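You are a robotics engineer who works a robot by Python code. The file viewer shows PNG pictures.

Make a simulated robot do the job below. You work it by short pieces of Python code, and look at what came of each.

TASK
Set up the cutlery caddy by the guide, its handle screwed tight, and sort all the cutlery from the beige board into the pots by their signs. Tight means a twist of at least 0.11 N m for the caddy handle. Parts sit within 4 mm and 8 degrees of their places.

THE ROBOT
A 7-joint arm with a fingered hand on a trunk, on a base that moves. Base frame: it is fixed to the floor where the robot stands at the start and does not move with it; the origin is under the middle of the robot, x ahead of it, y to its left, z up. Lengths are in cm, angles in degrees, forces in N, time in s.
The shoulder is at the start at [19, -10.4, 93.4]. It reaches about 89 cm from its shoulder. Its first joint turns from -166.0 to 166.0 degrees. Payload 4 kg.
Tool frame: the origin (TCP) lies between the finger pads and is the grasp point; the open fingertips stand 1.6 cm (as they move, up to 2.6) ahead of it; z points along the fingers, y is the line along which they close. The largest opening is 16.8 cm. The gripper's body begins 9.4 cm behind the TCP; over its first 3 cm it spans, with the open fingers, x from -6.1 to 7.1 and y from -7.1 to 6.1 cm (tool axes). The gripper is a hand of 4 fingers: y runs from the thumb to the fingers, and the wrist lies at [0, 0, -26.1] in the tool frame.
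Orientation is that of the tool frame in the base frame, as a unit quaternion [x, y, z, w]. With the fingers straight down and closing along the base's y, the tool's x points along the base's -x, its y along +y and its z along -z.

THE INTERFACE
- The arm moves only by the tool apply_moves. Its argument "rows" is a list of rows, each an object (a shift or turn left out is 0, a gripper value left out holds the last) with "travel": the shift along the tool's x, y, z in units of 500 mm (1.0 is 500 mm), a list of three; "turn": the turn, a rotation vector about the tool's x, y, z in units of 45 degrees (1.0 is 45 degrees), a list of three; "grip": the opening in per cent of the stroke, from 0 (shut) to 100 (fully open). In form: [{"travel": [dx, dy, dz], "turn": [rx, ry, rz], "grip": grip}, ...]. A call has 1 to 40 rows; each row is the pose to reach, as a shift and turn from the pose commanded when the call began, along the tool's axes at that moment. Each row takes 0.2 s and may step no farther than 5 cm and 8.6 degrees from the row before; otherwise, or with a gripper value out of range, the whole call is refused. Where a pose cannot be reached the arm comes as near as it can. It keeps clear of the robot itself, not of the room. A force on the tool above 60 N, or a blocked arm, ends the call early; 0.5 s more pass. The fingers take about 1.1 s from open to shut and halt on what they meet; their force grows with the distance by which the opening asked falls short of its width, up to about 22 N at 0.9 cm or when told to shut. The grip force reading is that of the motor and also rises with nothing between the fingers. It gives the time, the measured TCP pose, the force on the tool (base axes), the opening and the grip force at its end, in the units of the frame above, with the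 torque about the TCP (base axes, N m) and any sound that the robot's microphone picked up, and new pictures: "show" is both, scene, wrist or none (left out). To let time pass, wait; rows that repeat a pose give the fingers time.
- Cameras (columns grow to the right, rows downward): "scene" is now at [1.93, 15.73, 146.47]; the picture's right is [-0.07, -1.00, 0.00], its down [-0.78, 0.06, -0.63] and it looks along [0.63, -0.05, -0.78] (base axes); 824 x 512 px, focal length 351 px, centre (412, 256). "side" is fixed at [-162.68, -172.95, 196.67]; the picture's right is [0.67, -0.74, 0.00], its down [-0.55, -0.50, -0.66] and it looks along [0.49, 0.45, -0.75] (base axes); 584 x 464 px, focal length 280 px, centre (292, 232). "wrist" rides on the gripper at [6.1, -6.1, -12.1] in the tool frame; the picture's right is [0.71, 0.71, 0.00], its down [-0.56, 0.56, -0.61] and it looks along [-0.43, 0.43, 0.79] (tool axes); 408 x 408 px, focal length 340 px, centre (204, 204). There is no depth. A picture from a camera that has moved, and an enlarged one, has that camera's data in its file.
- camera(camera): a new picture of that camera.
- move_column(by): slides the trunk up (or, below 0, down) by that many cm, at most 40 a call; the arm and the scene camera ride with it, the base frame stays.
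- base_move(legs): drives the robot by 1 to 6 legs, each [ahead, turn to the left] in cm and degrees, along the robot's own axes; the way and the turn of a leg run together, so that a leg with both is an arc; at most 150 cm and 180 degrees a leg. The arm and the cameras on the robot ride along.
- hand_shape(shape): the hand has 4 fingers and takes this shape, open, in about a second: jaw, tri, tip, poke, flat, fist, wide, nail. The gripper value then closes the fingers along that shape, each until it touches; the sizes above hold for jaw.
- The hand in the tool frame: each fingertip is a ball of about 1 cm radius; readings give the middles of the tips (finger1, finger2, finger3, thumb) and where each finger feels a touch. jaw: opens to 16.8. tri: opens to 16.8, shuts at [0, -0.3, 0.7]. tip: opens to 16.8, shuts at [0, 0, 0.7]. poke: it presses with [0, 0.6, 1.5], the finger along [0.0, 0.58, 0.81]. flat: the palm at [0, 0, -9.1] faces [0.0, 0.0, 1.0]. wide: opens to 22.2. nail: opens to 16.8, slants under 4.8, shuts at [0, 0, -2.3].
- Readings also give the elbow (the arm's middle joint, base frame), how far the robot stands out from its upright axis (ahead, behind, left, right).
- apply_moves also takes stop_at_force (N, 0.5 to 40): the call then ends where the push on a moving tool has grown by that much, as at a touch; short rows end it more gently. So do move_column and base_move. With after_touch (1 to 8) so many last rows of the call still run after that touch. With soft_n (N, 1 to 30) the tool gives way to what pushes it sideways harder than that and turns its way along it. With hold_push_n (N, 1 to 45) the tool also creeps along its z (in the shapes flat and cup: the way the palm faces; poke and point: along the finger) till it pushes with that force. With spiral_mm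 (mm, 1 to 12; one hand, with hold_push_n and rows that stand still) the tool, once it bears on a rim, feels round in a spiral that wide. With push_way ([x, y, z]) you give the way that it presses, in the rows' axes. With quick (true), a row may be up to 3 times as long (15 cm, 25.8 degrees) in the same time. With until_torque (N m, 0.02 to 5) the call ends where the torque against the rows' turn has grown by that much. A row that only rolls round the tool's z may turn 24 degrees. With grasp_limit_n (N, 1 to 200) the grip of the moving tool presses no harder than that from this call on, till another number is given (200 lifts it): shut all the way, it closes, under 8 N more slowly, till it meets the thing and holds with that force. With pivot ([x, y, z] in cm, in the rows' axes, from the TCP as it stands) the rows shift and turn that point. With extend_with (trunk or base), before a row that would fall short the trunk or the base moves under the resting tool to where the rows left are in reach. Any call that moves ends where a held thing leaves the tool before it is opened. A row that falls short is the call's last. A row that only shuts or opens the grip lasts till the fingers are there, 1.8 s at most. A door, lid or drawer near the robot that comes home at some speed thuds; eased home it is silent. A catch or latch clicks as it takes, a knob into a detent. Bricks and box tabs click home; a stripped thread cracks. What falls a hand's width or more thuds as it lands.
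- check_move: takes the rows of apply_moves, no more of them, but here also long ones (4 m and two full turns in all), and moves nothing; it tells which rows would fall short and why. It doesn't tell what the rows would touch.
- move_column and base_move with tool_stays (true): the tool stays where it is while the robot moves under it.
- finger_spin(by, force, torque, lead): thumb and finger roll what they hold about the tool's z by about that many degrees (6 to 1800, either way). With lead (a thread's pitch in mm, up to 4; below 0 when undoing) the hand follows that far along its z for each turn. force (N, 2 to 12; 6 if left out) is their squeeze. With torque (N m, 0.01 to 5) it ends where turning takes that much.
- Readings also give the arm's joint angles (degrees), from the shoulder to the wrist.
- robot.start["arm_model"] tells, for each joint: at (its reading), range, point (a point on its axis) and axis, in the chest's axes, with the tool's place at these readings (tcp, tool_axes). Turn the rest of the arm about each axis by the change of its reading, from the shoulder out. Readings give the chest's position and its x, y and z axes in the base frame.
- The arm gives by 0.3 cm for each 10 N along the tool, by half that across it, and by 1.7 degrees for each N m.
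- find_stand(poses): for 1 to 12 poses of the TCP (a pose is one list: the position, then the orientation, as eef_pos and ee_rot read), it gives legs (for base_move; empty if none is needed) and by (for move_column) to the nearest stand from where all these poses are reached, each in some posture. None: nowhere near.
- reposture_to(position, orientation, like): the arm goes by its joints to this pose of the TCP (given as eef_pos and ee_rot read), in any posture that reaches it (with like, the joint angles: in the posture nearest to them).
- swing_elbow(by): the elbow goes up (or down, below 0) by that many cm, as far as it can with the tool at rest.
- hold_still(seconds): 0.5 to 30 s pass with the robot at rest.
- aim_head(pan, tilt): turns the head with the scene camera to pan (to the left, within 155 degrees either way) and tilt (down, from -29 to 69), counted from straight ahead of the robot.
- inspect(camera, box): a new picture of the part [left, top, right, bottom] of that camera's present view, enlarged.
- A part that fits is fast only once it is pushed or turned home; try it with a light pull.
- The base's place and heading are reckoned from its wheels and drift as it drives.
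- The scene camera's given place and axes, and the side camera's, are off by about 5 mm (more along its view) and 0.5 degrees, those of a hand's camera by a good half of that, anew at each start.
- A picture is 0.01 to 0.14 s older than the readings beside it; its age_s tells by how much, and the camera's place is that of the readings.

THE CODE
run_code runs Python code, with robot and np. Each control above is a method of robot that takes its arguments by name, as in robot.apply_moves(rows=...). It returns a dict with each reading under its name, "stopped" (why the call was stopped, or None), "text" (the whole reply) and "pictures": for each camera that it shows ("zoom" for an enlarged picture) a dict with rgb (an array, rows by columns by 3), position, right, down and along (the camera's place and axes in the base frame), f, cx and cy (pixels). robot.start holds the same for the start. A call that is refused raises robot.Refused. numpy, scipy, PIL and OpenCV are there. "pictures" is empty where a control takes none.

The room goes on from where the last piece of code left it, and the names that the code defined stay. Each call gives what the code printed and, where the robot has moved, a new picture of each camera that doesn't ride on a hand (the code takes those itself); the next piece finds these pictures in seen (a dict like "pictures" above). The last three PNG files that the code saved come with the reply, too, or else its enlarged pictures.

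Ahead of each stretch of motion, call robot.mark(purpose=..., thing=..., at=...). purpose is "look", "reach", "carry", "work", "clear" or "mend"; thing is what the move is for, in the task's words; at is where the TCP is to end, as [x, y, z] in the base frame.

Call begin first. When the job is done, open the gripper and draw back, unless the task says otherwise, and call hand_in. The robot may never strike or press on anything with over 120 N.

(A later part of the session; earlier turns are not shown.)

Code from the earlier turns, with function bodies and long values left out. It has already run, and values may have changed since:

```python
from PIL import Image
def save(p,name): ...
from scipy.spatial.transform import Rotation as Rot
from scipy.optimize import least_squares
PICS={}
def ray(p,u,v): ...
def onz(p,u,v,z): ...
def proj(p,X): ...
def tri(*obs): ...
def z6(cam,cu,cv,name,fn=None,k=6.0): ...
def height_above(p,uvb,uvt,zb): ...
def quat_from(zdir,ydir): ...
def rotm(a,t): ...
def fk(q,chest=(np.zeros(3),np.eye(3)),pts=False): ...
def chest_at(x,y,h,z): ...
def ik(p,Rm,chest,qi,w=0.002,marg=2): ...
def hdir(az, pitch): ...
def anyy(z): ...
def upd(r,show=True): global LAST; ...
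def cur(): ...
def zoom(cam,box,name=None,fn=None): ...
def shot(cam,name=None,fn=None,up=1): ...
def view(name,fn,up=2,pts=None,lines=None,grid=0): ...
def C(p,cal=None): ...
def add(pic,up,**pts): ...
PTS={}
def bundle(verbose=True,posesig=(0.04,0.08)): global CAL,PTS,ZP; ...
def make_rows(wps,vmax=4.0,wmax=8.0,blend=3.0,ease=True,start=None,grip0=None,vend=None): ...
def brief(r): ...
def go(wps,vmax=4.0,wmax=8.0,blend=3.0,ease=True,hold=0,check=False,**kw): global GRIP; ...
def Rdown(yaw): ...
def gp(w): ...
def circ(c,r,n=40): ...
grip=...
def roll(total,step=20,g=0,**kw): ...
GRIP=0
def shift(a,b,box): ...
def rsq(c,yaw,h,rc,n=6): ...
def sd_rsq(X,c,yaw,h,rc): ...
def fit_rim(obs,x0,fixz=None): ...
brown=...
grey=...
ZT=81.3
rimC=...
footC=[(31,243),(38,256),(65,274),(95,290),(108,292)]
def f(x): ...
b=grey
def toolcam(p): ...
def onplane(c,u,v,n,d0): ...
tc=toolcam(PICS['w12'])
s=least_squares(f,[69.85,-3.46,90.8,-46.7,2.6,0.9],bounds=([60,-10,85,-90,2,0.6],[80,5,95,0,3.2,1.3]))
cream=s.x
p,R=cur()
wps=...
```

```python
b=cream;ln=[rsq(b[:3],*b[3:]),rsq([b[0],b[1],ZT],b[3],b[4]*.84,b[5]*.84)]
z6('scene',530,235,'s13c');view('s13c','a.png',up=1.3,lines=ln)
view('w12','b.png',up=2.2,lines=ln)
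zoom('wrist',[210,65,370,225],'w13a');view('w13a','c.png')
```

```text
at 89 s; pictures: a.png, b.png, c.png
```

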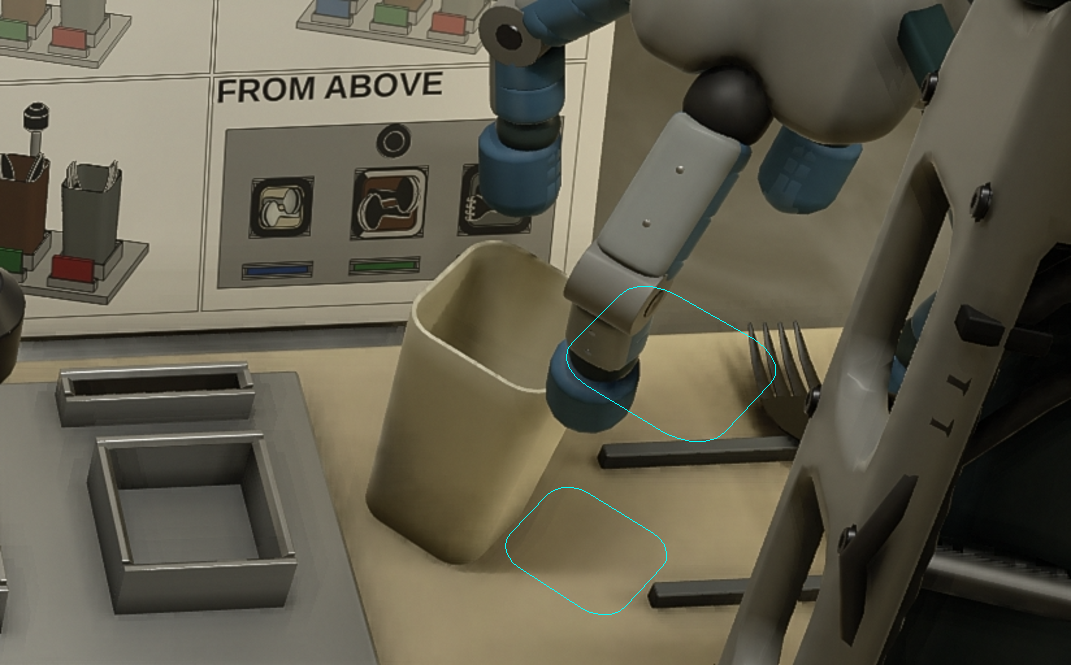

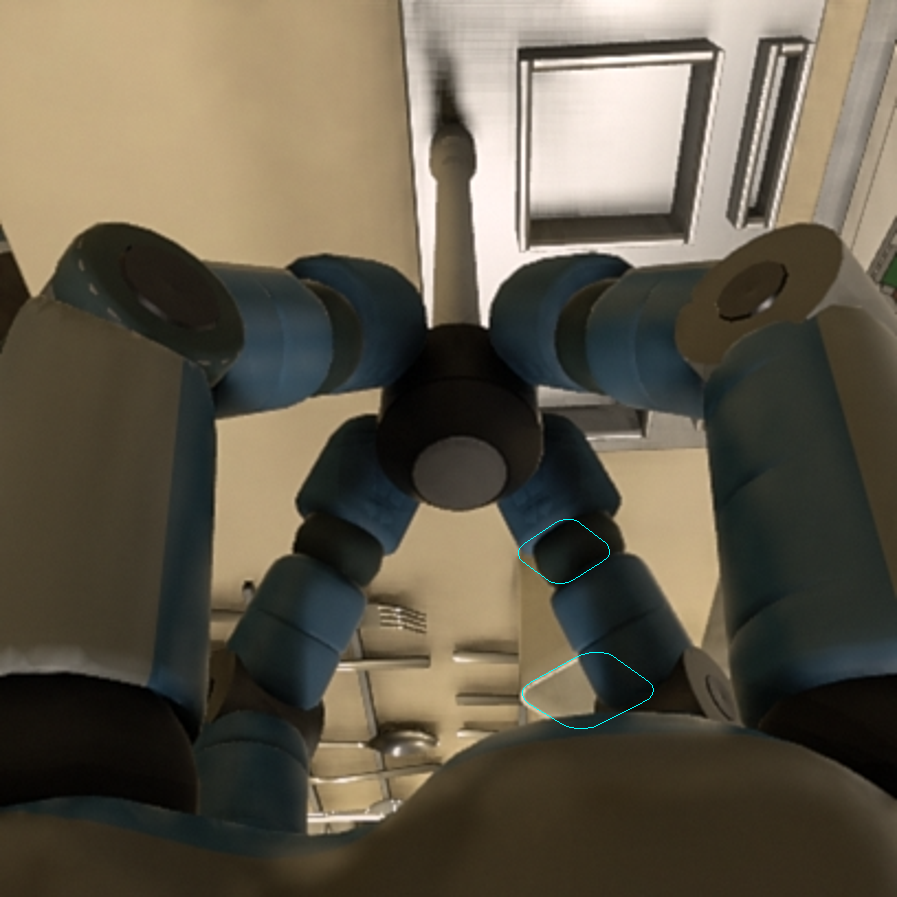

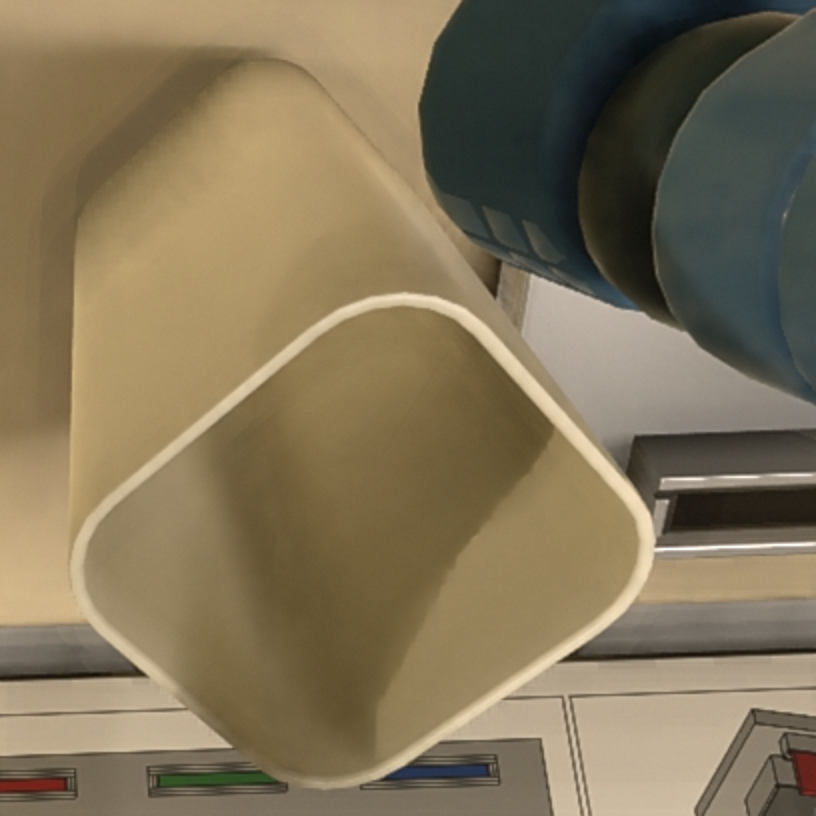

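```python
cream=fit_rim([('w13a',2,[(405,293),(360,300),(300,337),(200,418),(100,502),(71,570),(90,625),(150,683),(260,772),(330,788),(380,778),(480,715),(600,630),(640,595),(655,540),(635,487),(560,403),(470,312)]),
 ('s13c',1.3,[(495,240),(470,246),(440,274),(411,310),(422,334),(470,366),(510,389),(535,394),(545,259)])],[72,1,90.8,-48,2.64,1.1])
b=cream;ln=[rsq(b[:3],*b[3:]),rsq([b[0],b[1],ZT],b[3],b[4]*.84,b[5]*.84)]
view('s13c','a.png',up=1.3,lines=ln)
shot('scene','s13')
d=np.abs(PICS['s13']['rgb'].astype(int)-PICS['s1']['rgb'].astype(int)).sum(2)
Image.fromarray(np.clip(d*2,0,255).astype(np.uint8)[190:380,250:720]).resize((940,380)).save('b.png')
```

```text
[ 72.1    0.87  90.68 -45.78   2.71   1.39] rms 1.02
at 89 s; pictures: a.png, b.png
```

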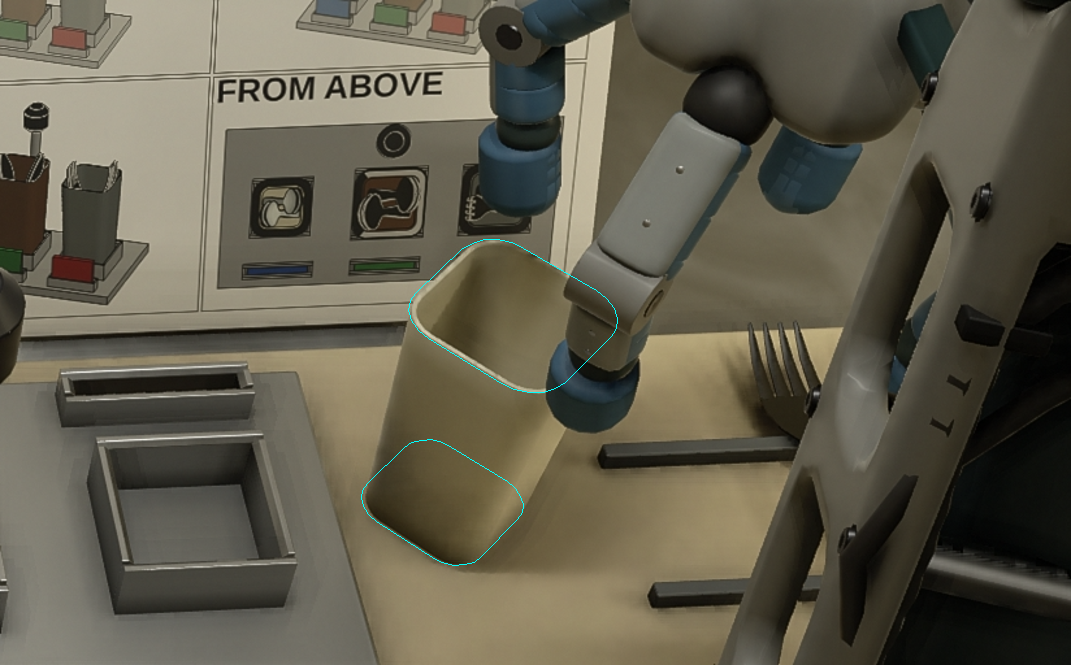

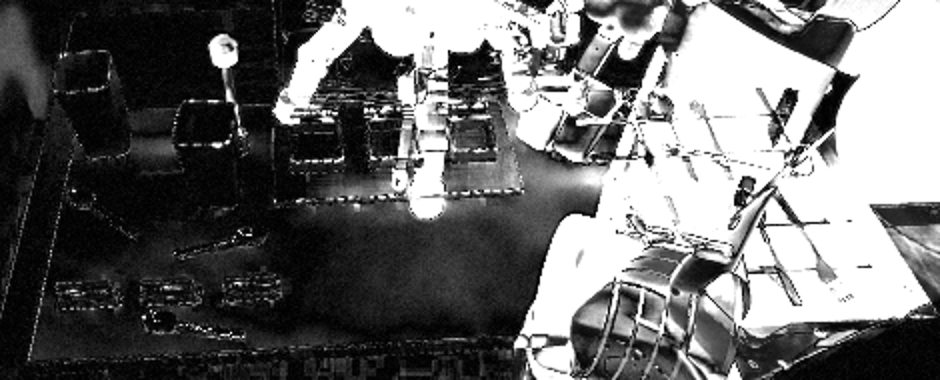

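```python
robot.mark(purpose='reach',thing='cream pot',at=[cream[0],cream[1],cream[2]-1.0])
R=Rdown(cream[3])
go([([cream[0],cream[1],cream[2]+3.3],R,gp(8.5),3),([cream[0],cream[1],cream[2]-1.0],R,gp(7.2),2)],blend=2)
shot('wrist','w14');view('w14','a.png',lines=ln)
```

```text
t 90.2 pos [72.11  0.81 89.55] z [ 0. -0. -1.] y [ 0.72  0.7  -0.  ] | F [0.7, 0.0, -0.6] T [-0.04, -0.01, 0.03] w 6.88 gf 0.0 | q [21.2, -5.1, 22.7, 106.9, 0.4, 50.3, -58.3] | stop: None
    joints allow a turn about the tool's z of: [240.0, -120.0]
at 90 s; pictures: scene, side, a.png
```

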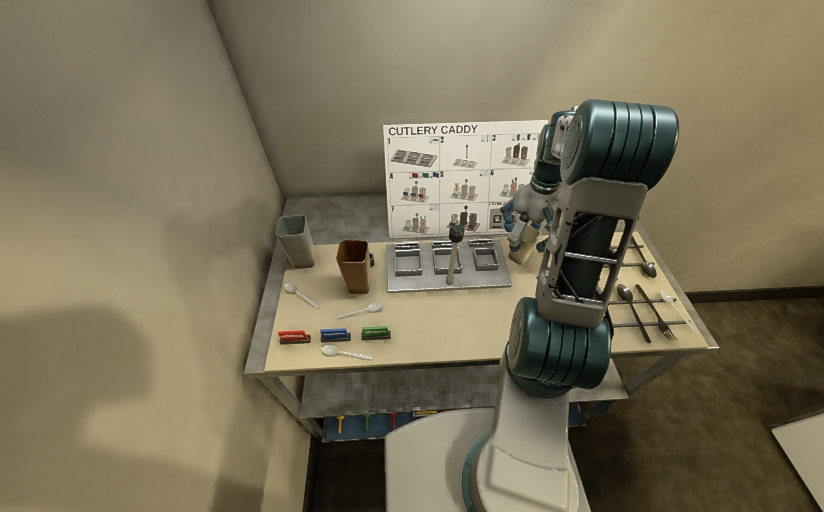

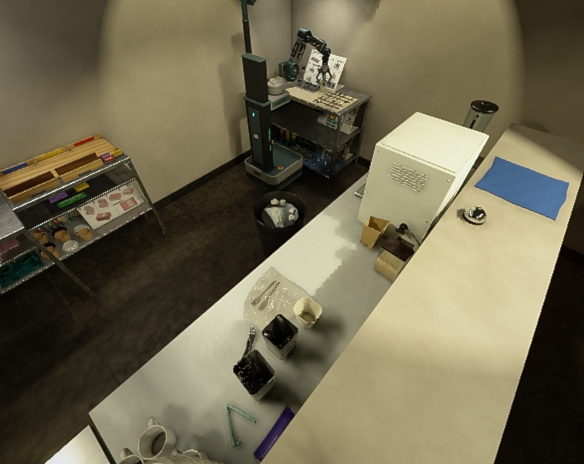

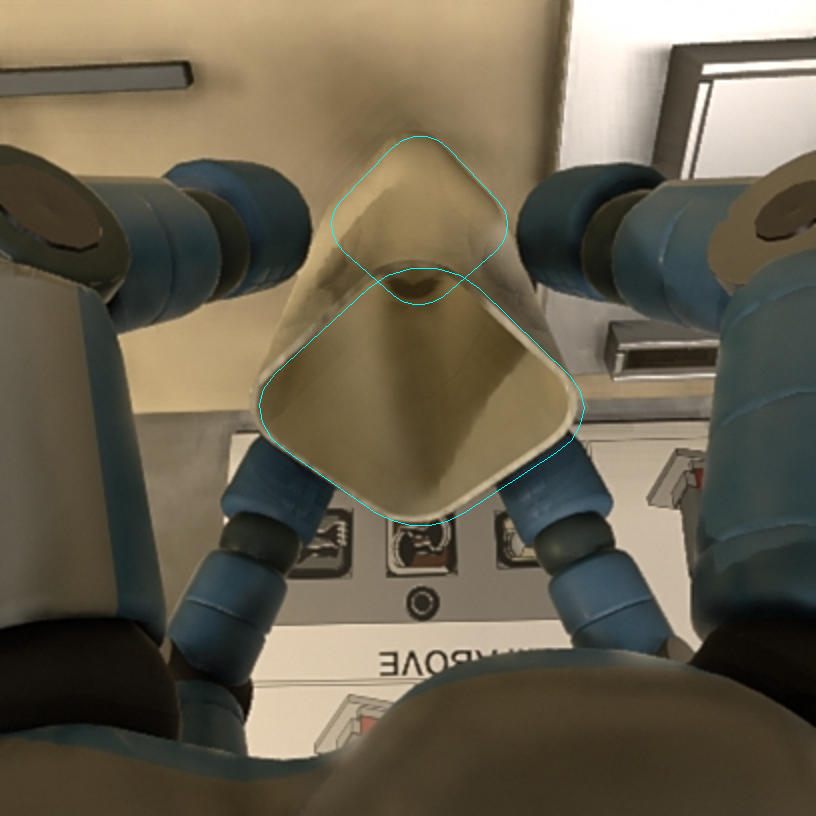

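```python
grip(0,grasp_limit_n=10)
SOCK=dict(L=np.array([69.1,30.11]),M=np.array([69.37,20.18]),R=np.array([69.64,10.25]));YAW=1.5
p,R=cur();zg=p[2];S_=SOCK['R']
robot.mark(purpose='carry',thing='cream pot',at=[S_[0],S_[1],zg+1.19])
wps=[(p+[0,0,3.0],R,0,2),(p+[-0.3,1.2,5.2],Rdown(-38),0,2.5),([S_[0],S_[1]-0.8,zg+5.2],Rdown(YAW-3),0),([S_[0],S_[1],zg+4.2],Rdown(YAW),0,1.5)]
go(wps,blend=2)
shot('wrist','w15','a.png',2)
z6('scene',470,250,'s15','b.png')
```

```text
t 91.6 pos [72.11  0.82 89.57] z [-0.   -0.01 -1.  ] y [ 0.72  0.7  -0.  ] | F [0.7, -0.9, 0.2] T [0.05, 0.01, -0.01] w 4.58 gf 10.4 | q [21.2, -5.1, 22.7, 106.9, 0.4, 50.3, -58.3] | stop: None
    mean force: [-0.26, -0.01, 0.28]
    touch: [[2.67, 0.02, 0.65], [0.05, 2.7, 0.58], [-2.54, 0.02, 0.54], [-0.03, -2.41, 0.66]]
    joints allow a turn about the tool's z of: [240.0, -120.0]
[[3.25, -0.09, 0.71], [0.01, 3.32, 0.67], [-3.19, -0.04, 0.68], [0.0, -3.22, 0.68]]
t 93.9 pos [69.73 10.15 93.71] z [-0.  0. -1.] y [-0.03  1.    0.  ] | F [-0.6, -0.1, -0.1] T [0.0, -0.06, 0.02] w 4.73 gf 10.5 | q [20.1, -17.5, 11.2, 113.8, -0.4, 55.0, -91.2] | stop: None
    touch: [[2.57, -0.03, 0.55], [0.03, 2.73, 0.67], [-2.57, 0.02, 0.62], [-0.01, -2.55, 0.54]]
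    joints allow a turn about the tool's z of: [280.0, -90.0]
at 94 s; pictures: scene, side, a.png, b.png
```

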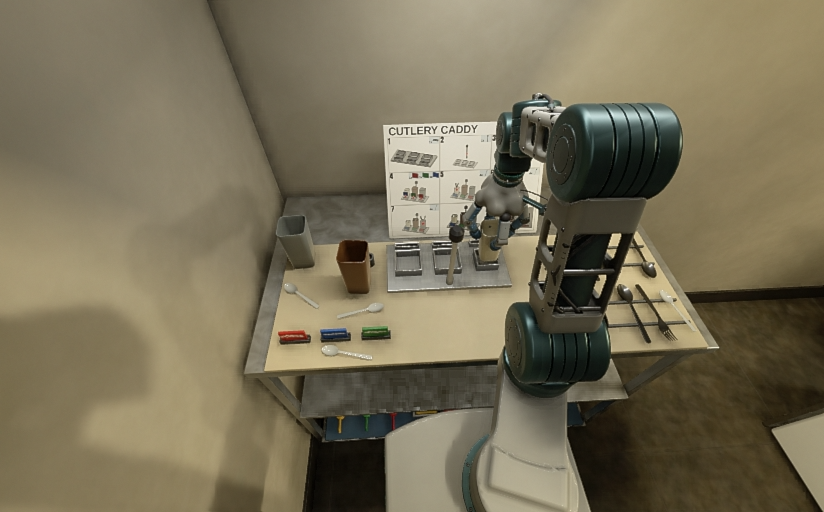

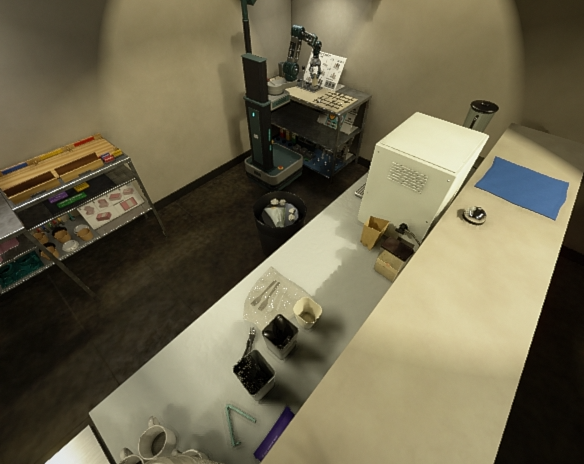

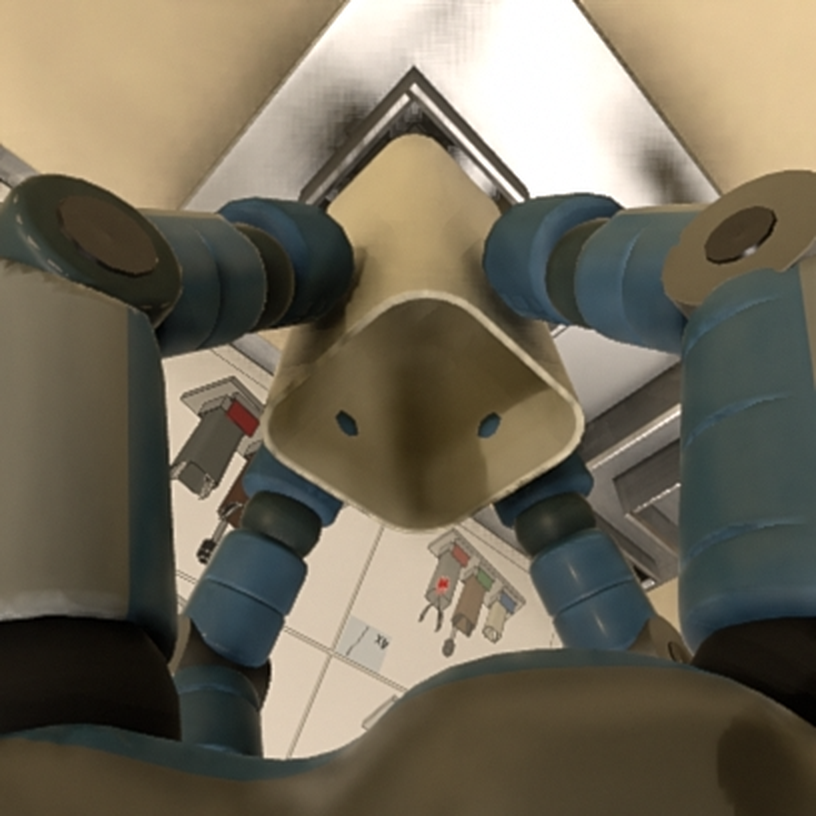

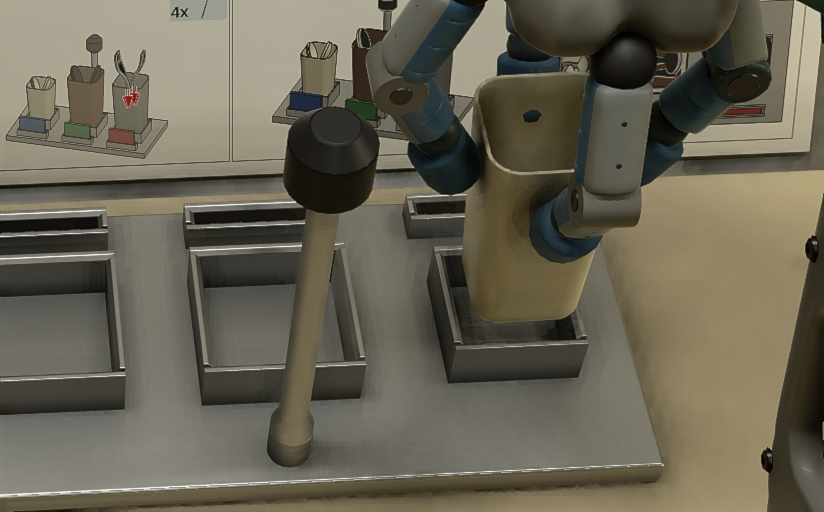

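```python
def sq(c,yaw,hx,hy): return Rot.from_euler('z',yaw,degrees=True).apply([[hx,hy,0],[-hx,hy,0],[-hx,-hy,0],[hx,-hy,0],[hx,hy,0]])+np.array(c)
zf=ZT+cur()[0][2]-zg
ln=[rsq([*S_,zf],YAW,2.2,1.0),rsq([*S_,zf+9.38],YAW,2.68,1.25),sq([*S_,ZP],YAW,2.785,2.785),sq([*S_,ZP+2.2],YAW,2.785,2.785)]
zoom('wrist',[120,20,300,200],'w15a');view('w15a','a.png',lines=ln)
z6('scene',487,250,'s15z',k=11);view('s15z','b.png',up=1.2,lines=ln)
```

```text
at 94 s; pictures: a.png, b.png
```

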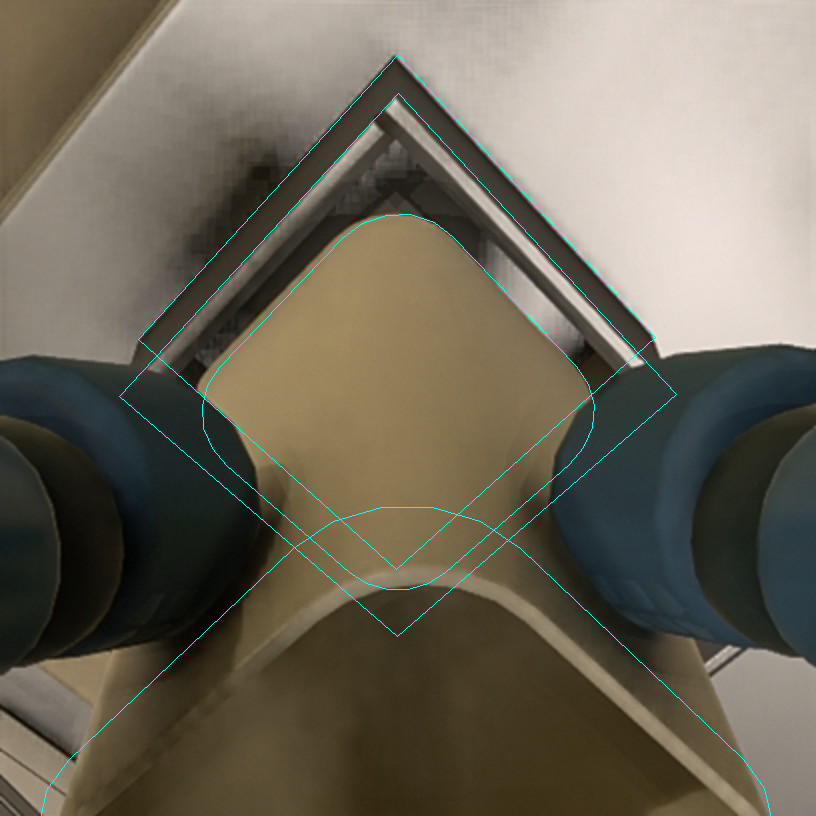

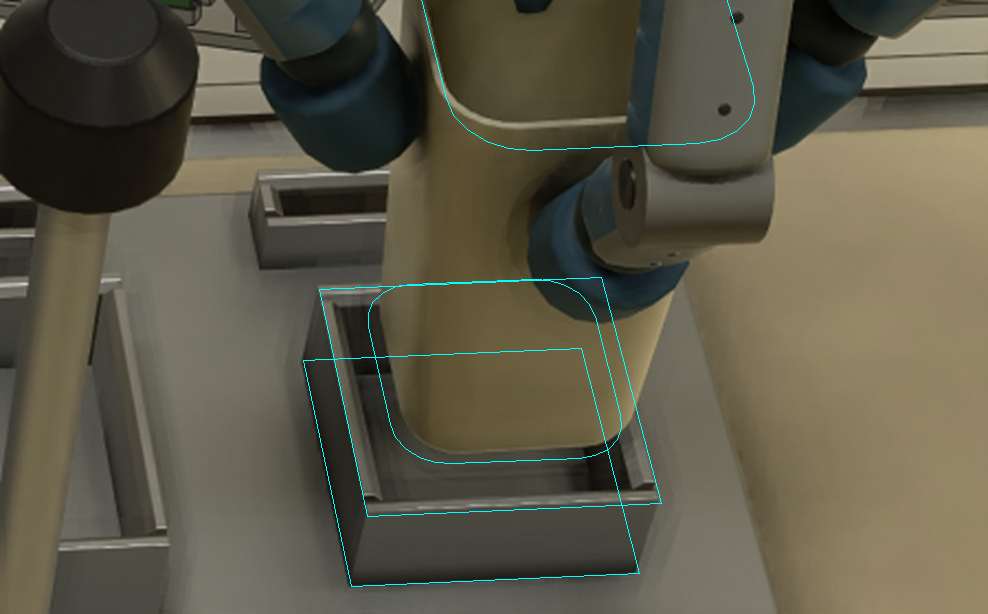

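```python
def fit_pot(obs,x0,H,ht,hb,rt,rb):
    # x: foot centre, tilt about x,y (deg), yaw
    def f(x):
        Rm=Rot.from_rotvec(np.radians([x[3],x[4],0]))*Rot.from_euler('z',x[5],degrees=True);res=[]
        for pic,up,kind,uvs in obs:
            c=C(PICS[pic])
            for u,v in uvs:
                o,d=ray(c,u/up,v/up);o=Rm.inv().apply(o-x[:3]);d=Rm.inv().apply(d);z=H if kind=='rim' else 0.1
                X=o+d*(z-o[2])/d[2];res.append(sd_rsq(X[None],[0,0,0],0,ht if kind=='rim' else hb,rt if kind=='rim' else rb)[0]/0.05)
        return np.r_[res,x[3]/3,x[4]/3]
    s=least_squares(f,x0,loss='soft_l1');print('foot',s.x[:3],'tilt',s.x[3:5],'yaw',s.x[5].round(1),'rms',np.sqrt((s.fun**2).mean()).round(2));return s.x
x=fit_pot([('w15a',2,'foot',[(397,214),(350,229),(300,280),(230,350),(440,226),(490,274),(540,327),(580,370)]),
 ('w15',2,'rim',[(422,290),(390,299),(340,338),(290,378),(265,420),(280,458),(330,491),(420,529),(480,511),(540,476),(584,425),(560,376),(510,336),(460,299)]),
 ('s15z',1.2,'foot',[(420,443),(450,452),(520,450),(590,446),(620,432)]),
 ('s15z',1.2,'rim',[(450,110),(480,125),(520,128),(620,124),(435,70),(421,10)])],[*S_,zf,0,0,YAW],9.38,2.68,2.2,1.25,1.0)
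print(S_,zf)
```

```text
foot [69.53 10.11 85.8 ] tilt [-2.17  1.36] yaw 0.3 rms 1.08
[69.64 10.25] 85.44
at 94 s; pictures: none, as the robot has not moved
```

```python
def corrected(x,target,yaw,frac=1.0):
    p,R=cur();Rm=Rot.from_rotvec(np.radians([x[3],x[4],0])*frac)*Rot.from_euler('z',x[5],degrees=True)
    D=Rot.from_euler('z',yaw,degrees=True)*Rm.inv()
    return np.array(target)+D.apply(p-x[:3]),D*R
pt,Rt=corrected(x,[*S_,ZP],YAW);print(pt)
r=go([(pt+[0,0,2.7],Rt,0,0.5),(pt+[0,0,-0.5],Rt,0,0.45)],blend=0,ease=False,stop_at_force=4)
print('short of the floor by',cur()[0][2]-pt[2])
z6('scene',487,250,'s16z','a.png',k=9)
```

```text
[69.66  9.99 90.4 ]
t 96.4 pos [69.62  9.99 90.5 ] z [ 0.03  0.04 -1.  ] y [-0.05  1.    0.04] | F [0.5, -0.9, 1.0] T [0.02, 0.03, 0.01] w 4.82 gf 9.8 | q [21.8, -17.2, 13.9, 117.5, -3.7, 47.0, -92.0] | stop: stopped in row 9: the force on the tool changed by as much as was asked; the commanded pose now lies on the row's line, as far along as the tool got
    touch: [[2.63, -0.01, 0.6], [-0.03, 2.63, 0.65], [-2.7, 0.02, 0.62], [0.02, -2.51, 0.54]]
    joints allow a turn about the tool's z of: [280.0, -90.0]
    stopped in row 9: the force on the tool changed by as much as was asked; the commanded pose now lies on the row's line, as far along as the tool got
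short of the floor by 0.09841375308617728
at 96 s; pictures: scene, side, a.png
```

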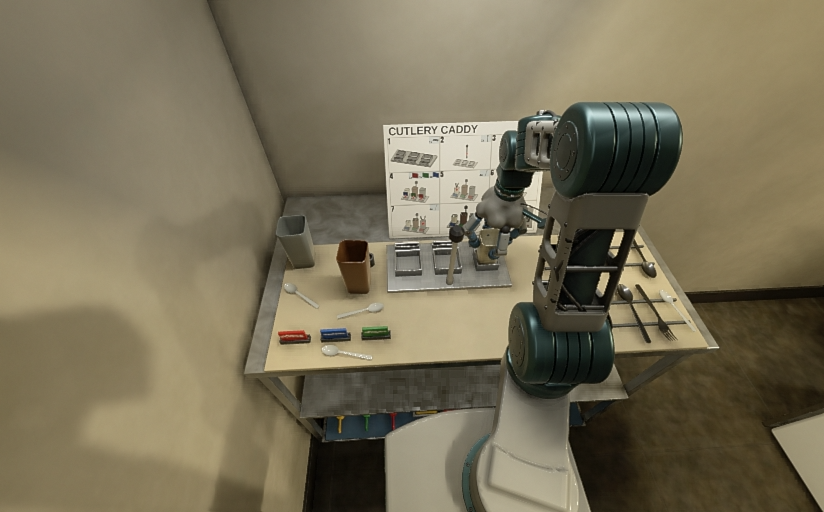

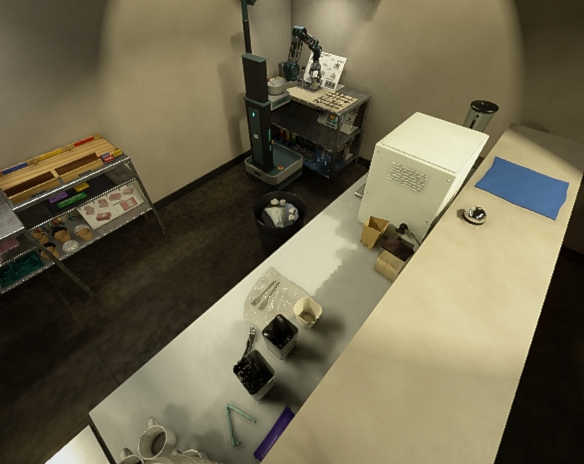

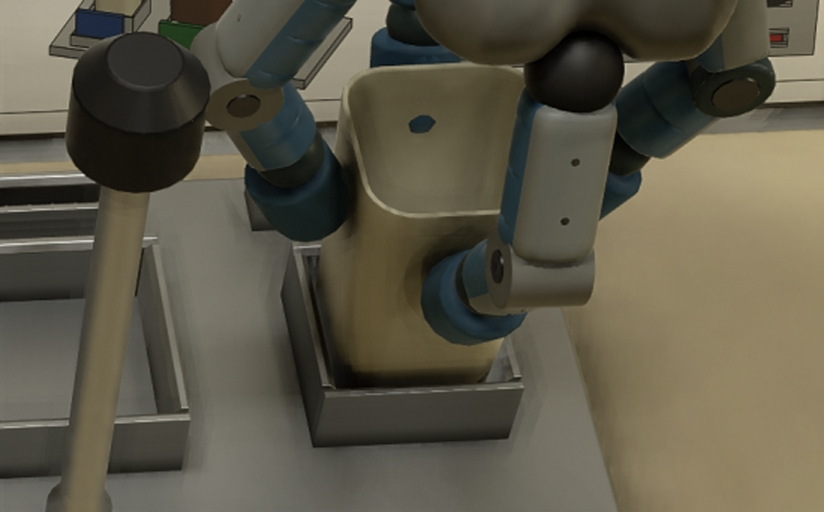

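```python
for n,uv in [('w12',(684,262)),('w15',(740,234)),('w14',(787,212)),('w4',(683,265))]:
    print(n,PICS[n]['last']['fingertips'][0],onplane(toolcam(PICS[n]),uv[0]/2,uv[1]/2,[0,1,0],-1.15))
print('s15 finger2 knuckle',onplane(toolcam(PICS['s15']),401,96,[1,0,0],1.15),'tip',onplane(toolcam(PICS['s15']),445,163,[1,0,0],0))
tc=toolcam(PICS['s13c']);print(PICS['s13c']['last']['fingertips'])
print('f1 ball',onplane(tc,727/1.3,105/1.3,[0,1,0],0),'knuckle',onplane(tc,652/1.3,305/1.3,[0,1,0],-1.15),'f2 knuckle',onplane(tc,508/1.3,37/1.3,[1,0,0],1.15),'f2 tip',onplane(tc,520/1.3,175/1.3,[1,0,0],0))
tc=toolcam(PICS['s16z']);print('f2 knuckle',onplane(tc,244,105,[1,0,0],1.15),'thumb knuckle',onplane(tc,736,95,[1,0,0],1.15),'ball',onplane(tc,574,68,[0,0,1],-10.2))
z6('scene',505,195,'s16hand','a.png',k=4)
zoom('side',[270,40,350,104],'sd16','b.png')
```

```text
w12 [2.19, 0.03, 0.57] [ 5.86 -1.15 -4.37]
w15 [3.25, -0.09, 0.71] [ 6.4  -1.15 -4.68]
w14 [4.19, -0.01, 0.56] [ 6.8  -1.15 -4.57]
w4 [2.24, -0.08, 0.59] [ 5.7  -1.15 -4.09]
s15 finger2 knuckle [ 1.15  6.65 -4.46] tip [0.   4.08 0.59]
[[5.95, 0.0, 0.59], [0.0, 5.85, 0.73], [-5.97, 0.02, 0.75], [0.02, -5.93, 0.6]]
f1 ball [  5.85   0.   -10.32] knuckle [ 9.14 -1.15 -6.22] f2 knuckle [ 1.15  7.84 -4.85] f2 tip [0.   6.5  0.62]
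f2 knuckle [ 1.15  6.68 -4.63] thumb knuckle [ 1.15 -6.08 -4.52] ball [  5.07   0.58 -10.2 ]
at 96 s; pictures: a.png, b.png
```

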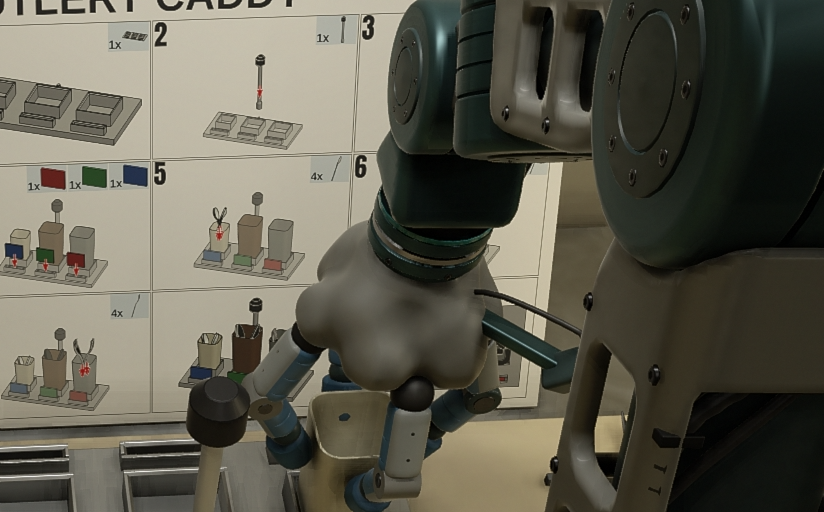

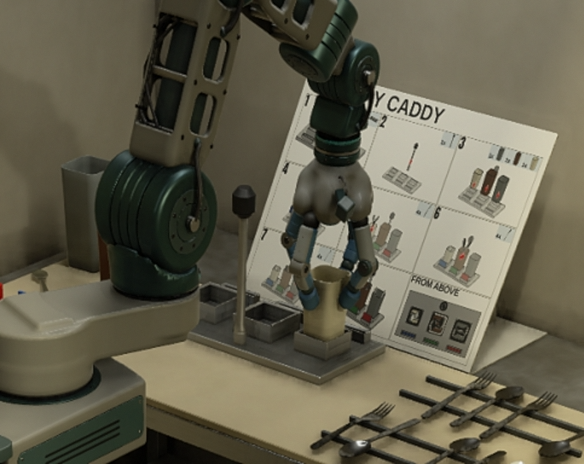

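```python
def hand_spheres(w,shape='jaw'):
    S=[]
    for i,e in enumerate([(1,0),(0,1),(-1,0),(0,-1)]):
        rt=w/2+0.8;zt=0.6
        if shape in('nail','tip') and i in(0,2): rt=12.2;zt=SIDEZ;K=(4.7+(rt-4.7)*0.56,-10.3+(zt+10.3)*0.48)
        elif shape=='nail' and w<4.8: zt=0.6-3.0*(4.8-w)/4.8*NAILK;K=(6.3+0.25*(4.8-w),-4.5-0.1*(4.8-w))
        else: K=(4.7+0.51*rt,-4.25-0.15*(rt-2.2) if rt<6 else -4.8)
        T=(rt+0.4,zt);B=(4.8,-10.3)
        for a,b,ra,rb in[(T,K,1.05,1.25),(K,B,1.25,1.2)]:
            for t in np.linspace(0,1,7):
                r_=a[0]+(b[0]-a[0])*t;S.append([e[0]*r_,e[1]*r_,a[1]+(b[1]-a[1])*t,ra+(rb-ra)*t])
    for a in np.arange(0,360,22.5): S.append([4.4*np.cos(np.radians(a)),4.4*np.sin(np.radians(a)),-11.7,2.3])
    S+=[[0,0,-12.4,3.2],[0,0,-15,4.8],[0,0,-19,4.0],[0,0,-23,4.5],[0,0,-26,5.0],[6.6,-6.6,-13.0,2.1],[4.8,-4.8,-14,1.3]]
    return np.array(S)
SIDEZ=-1.5;NAILK=1.0
def sd_pot(X,c,yaw,z0,H,ht,hb,rc):
    t=np.clip((X[:,2]-z0)/H,0,1);h=hb+(ht-hb)*t
    q=np.abs(Rot.from_euler('z',-yaw,degrees=True).apply(X-np.array([c[0],c[1],0]))[:,:2])-(h-rc)[:,None]
    d=np.linalg.norm(np.maximum(q,0),axis=1)+np.minimum(q.max(1),0)-rc;dz=X[:,2]-(z0+H)
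    return np.hypot(np.maximum(d,0),np.maximum(dz,0))+np.minimum(np.maximum(d,dz),0)
def sd_cyl(X,c,r,z0,z1):
    d=np.linalg.norm(X[:,:2]-c,axis=1)-r;dz=np.maximum(X[:,2]-z1,z0-X[:,2])
    return np.hypot(np.maximum(d,0),np.maximum(dz,0))+np.minimum(np.maximum(d,dz),0)
def sd_box(X,c,yaw,h):
    q=np.abs(Rot.from_euler('z',-yaw,degrees=True).apply(X-np.array(c)))-np.array(h)
    return np.linalg.norm(np.maximum(q,0),axis=1)+np.minimum(q.max(1),0)
HC=np.array([63.62,20.0])
GN=Rot.from_euler('z',1.5,degrees=True).apply([-np.cos(np.radians(32)),0,np.sin(np.radians(32))])
OBST=dict(table=lambda X:X[:,2]-ZT,wall=lambda X:70.5-X[:,1],guide=lambda X:(X-[80.3,20,ZT])@GN,
 rod=lambda X:sd_cyl(X,HC,0.6,82,99),knob=lambda X:sd_cyl(X,HC,1.55,98.4,101.4),cup=lambda X:sd_cyl(X,PTS['cup'][:2],1.4,81,84.3),
 plate=lambda X:sd_box(X,[69.3,20.2,81.9],YAW,[7.35,15.2,0.6]),
 sockets=lambda X:np.min([sd_box(X,[*SOCK[k],83.7],YAW,[h,h,1.2]) for k,h in(('L',3.35),('M',3.35),('R',2.8))],0),
 cream=lambda X:sd_pot(X,SOCK['R'],YAW,ZP,9.4,2.68,2.2,1.1),
 brown=lambda X:sd_pot(X,brown[:2],brown[3],ZT,13.3,3.23,2.7,1.1),
 grey=lambda X:sd_pot(X,grey[:2],grey[3],ZT,13.3,3.23,2.7,1.1))
def clear_at(p,R,w,shape='jaw',skip=(),extra=None,hand=True):
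    S=hand_spheres(w,shape) if hand else np.zeros((0,4))
    if extra is not None: S=np.vstack([S,extra])
    X=R.apply(S[:,:3])+p
    return {k:float((f_(X)-S[:,3]).min()) for k,f_ in OBST.items() if k not in skip}
def clear_path(wps,shape='jaw',skip=(),extra=None,w=None,lim=4,hand=True,**kw):
    rows,poses=make_rows(wps,**kw);best={}
    pp=[kw.get('start') or cur()]+poses;gs=[kw.get('grip0',GRIP)]+[r_['grip'] for r_ in rows]
    for i in range(len(rows)):
        for t in(0.33,0.67,1):
            p=pp[i][0]*(1-t)+pp[i+1][0]*t;R=pp[i][1]*Rot.from_rotvec((pp[i][1].inv()*pp[i+1][1]).as_rotvec()*t)
            for k,v in clear_at(p,R,w or (gs[i]*(1-t)+gs[i+1]*t)*0.168,shape,skip,extra,hand).items():
                if k not in best or v<best[k][0]: best[k]=(round(v,1),i)
    print(len(rows),'rows; clearances:',{k:v for k,v in best.items() if v[0]<lim})
    return min(v[0] for v in best.values())
robot.mark(purpose='clear',thing='cream pot',at=[69.7,10.2,95])
grip(gp(7.0))
p,R=cur();yb=brown[3]+45
robot.mark(purpose='reach',thing='brown pot',at=[brown[0],brown[1],brown[2]-1.0])
wps=[([69.7,10.2,94.5],Rdown(2),gp(7.5),2.5),([72.5,13.5,102],Rdown(14),gp(8)),([72,23,104],Rdown(26),gp(9)),([66,38,101],Rdown(yb-3),gp(11)),([brown[0],brown[1],brown[2]+4],Rdown(yb),gp(11.5),3)]
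if clear_path(wps,skip=('cream',))>1.0:
    go(wps);shot('wrist','w17');b=brown;view('w17','a.png',lines=[rsq(b[:3],*b[3:]),rsq([b[0],b[1],ZT],b[3],b[4]*.84,b[5]*.84)])
    z6('scene',470,250,'s17','b.png')
```

```text
t 97.5 pos [69.61  9.99 90.49] z [ 0.03  0.04 -1.  ] y [-0.05  1.    0.04] | F [0.4, -0.6, -0.3] T [0.01, 0.02, -0.01] w 6.99 gf 0.0 | q [21.8, -17.2, 13.9, 117.6, -3.7, 47.0, -92.0] | stop: None
    mean force: [0.09, 0.05, 0.3]
    joints allow a turn about the tool's z of: [280.0, -90.0]
[[4.38, 0.03, 0.65], [-0.01, 4.48, 0.71], [-4.4, -0.04, 0.68], [-0.04, -4.43, 0.71]]
14 rows; clearances: {'rod': (3.6, 7), 'knob': (1.0, 7), 'brown': (3.3, 13)}
at 98 s; pictures: scene, side
```

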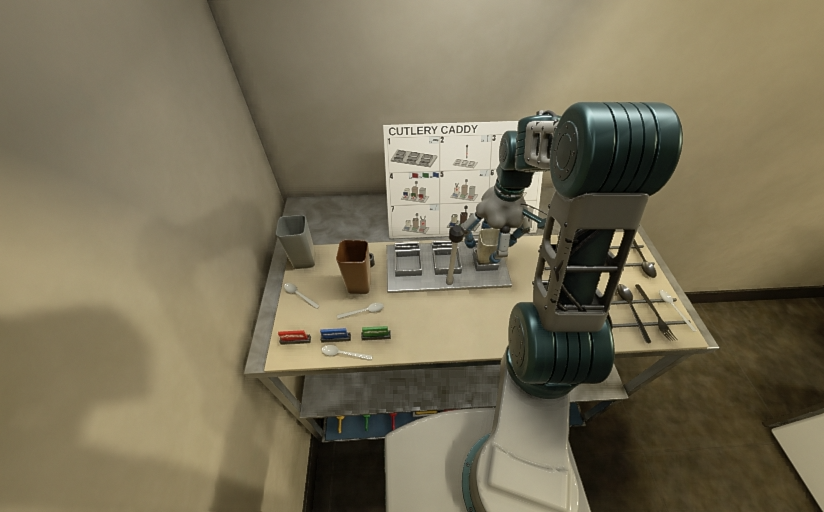

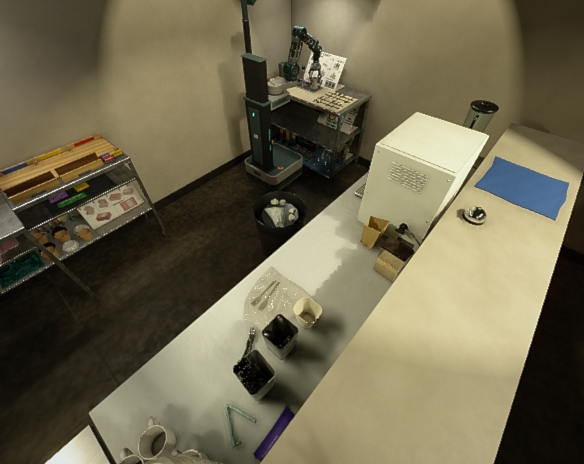

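```python
wps=[([69.7,10.2,94.5],Rdown(2),gp(7.5),2.5),([72.5,13.5,103],Rdown(14),gp(8)),([72,24,105.5],Rdown(26),gp(9)),([66,38,102],Rdown(yb-3),gp(11)),([brown[0],brown[1],brown[2]+4],Rdown(yb),gp(11.5),3)]
if clear_path(wps,skip=('cream',))>1.5:
    go(wps);shot('wrist','w17');b=brown;view('w17','a.png',lines=[rsq(b[:3],*b[3:]),rsq([b[0],b[1],ZT],b[3],b[4]*.84,b[5]*.84)])
    z6('scene',470,250,'s17','b.png')
```

```text
14 rows; clearances: {'knob': (2.3, 6), 'brown': (3.4, 13)}
t 101.0 pos [64.17 42.43 98.48] z [-0.   -0.01 -1.  ] y [-0.66  0.75 -0.  ] | F [-0.3, 1.2, -0.1] T [-0.02, -0.02, 0.04] w 11.43 gf 0.0 | q [-5.9, -33.2, 14.4, 99.2, 0.3, 66.8, -90.0] | stop: None
    joints allow a turn about the tool's z of: [280.0, -80.0]
at 101 s; pictures: scene, side, a.png, b.png
```

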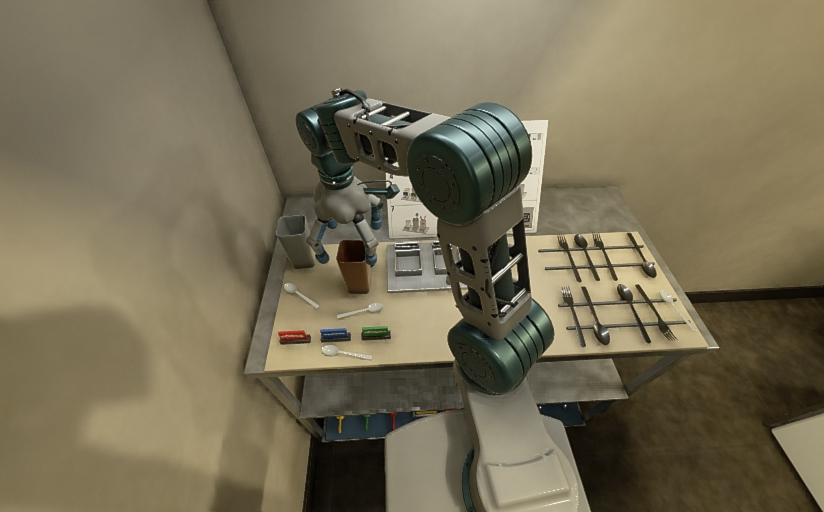

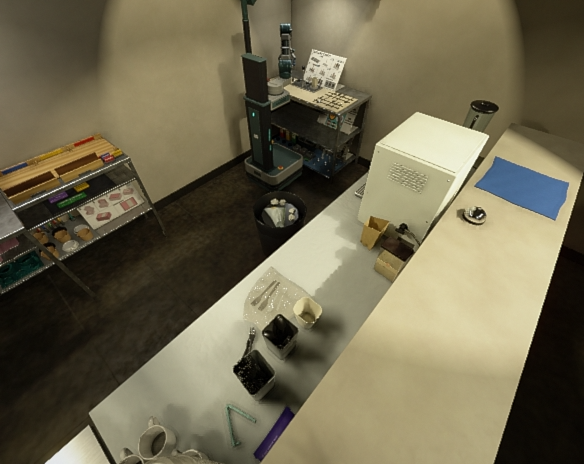

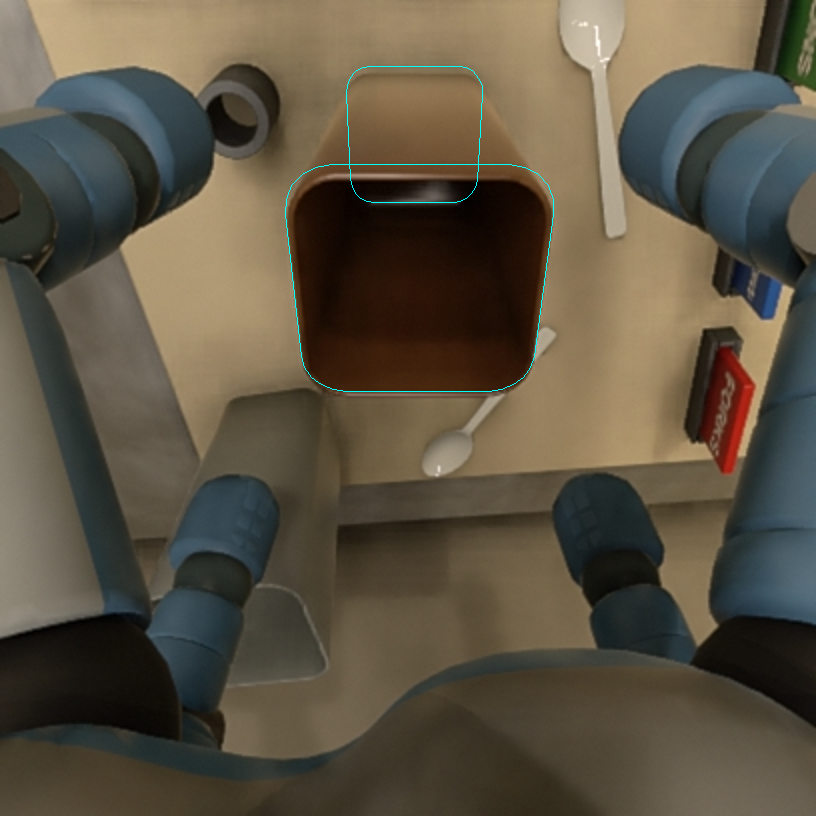

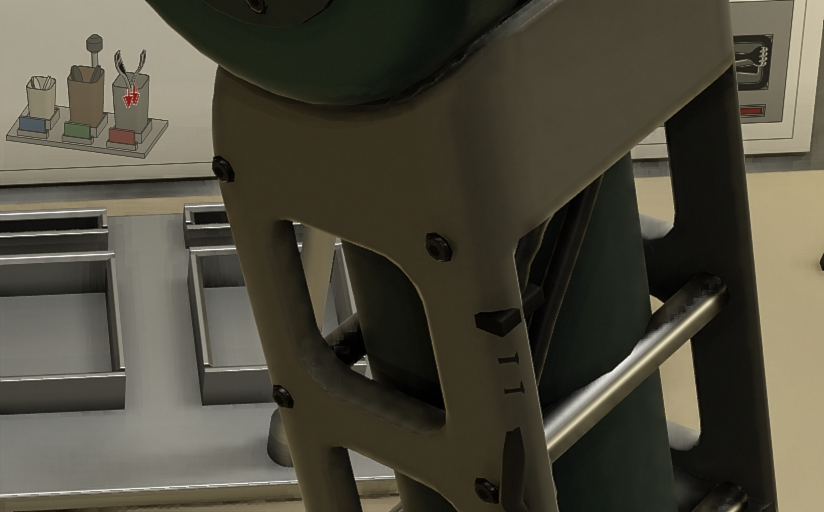

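```python
zoom('wrist',[200,130,400,330],'w17a');zoom('wrist',[255,0,385,130],'w17b')
go([([brown[0],brown[1]+0.1,brown[2]-1.0],Rdown(yb),gp(10.0),2)])
grip(0,grasp_limit_n=10)
shot('wrist','w18');view('w18','a.png',lines=[rsq(b[:3],*b[3:]),rsq([b[0],b[1],ZT],b[3],b[4]*.84,b[5]*.84)])
```

```text
t 102.3 pos [64.28 42.52 93.73] z [-0.  0. -1.] y [-0.65  0.76  0.  ] | F [-0.1, -1.0, -0.4] T [-0.04, -0.01, 0.02] w 9.93 gf 0.0 | q [-5.1, -33.9, 18.2, 104.1, -0.5, 57.7, -88.9] | stop: None
    joints allow a turn about the tool's z of: [280.0, -90.0]
t 104.1 pos [64.26 42.37 93.71] z [-0.  0. -1.] y [-0.65  0.76  0.  ] | F [-0.7, 0.3, 0.7] T [-0.01, -0.01, 0.02] w 6.92 gf 10.0 | q [-5.0, -33.9, 18.2, 104.2, -0.5, 57.6, -88.9] | stop: None
    mean force: [-0.29, 0.01, 0.13]
    touch: [[3.73, 0.02, 0.57], [0.02, 3.81, 0.58], [-3.59, -0.08, 0.6], [0.06, -3.51, 0.58]]
    joints allow a turn about the tool's z of: [280.0, -90.0]
[[4.31, 0.02, 0.78], [0.0, 4.36, 0.55], [-4.31, 0.01, 0.71], [0.1, -4.26, 0.63]]
at 104 s; pictures: scene, side, a.png
```

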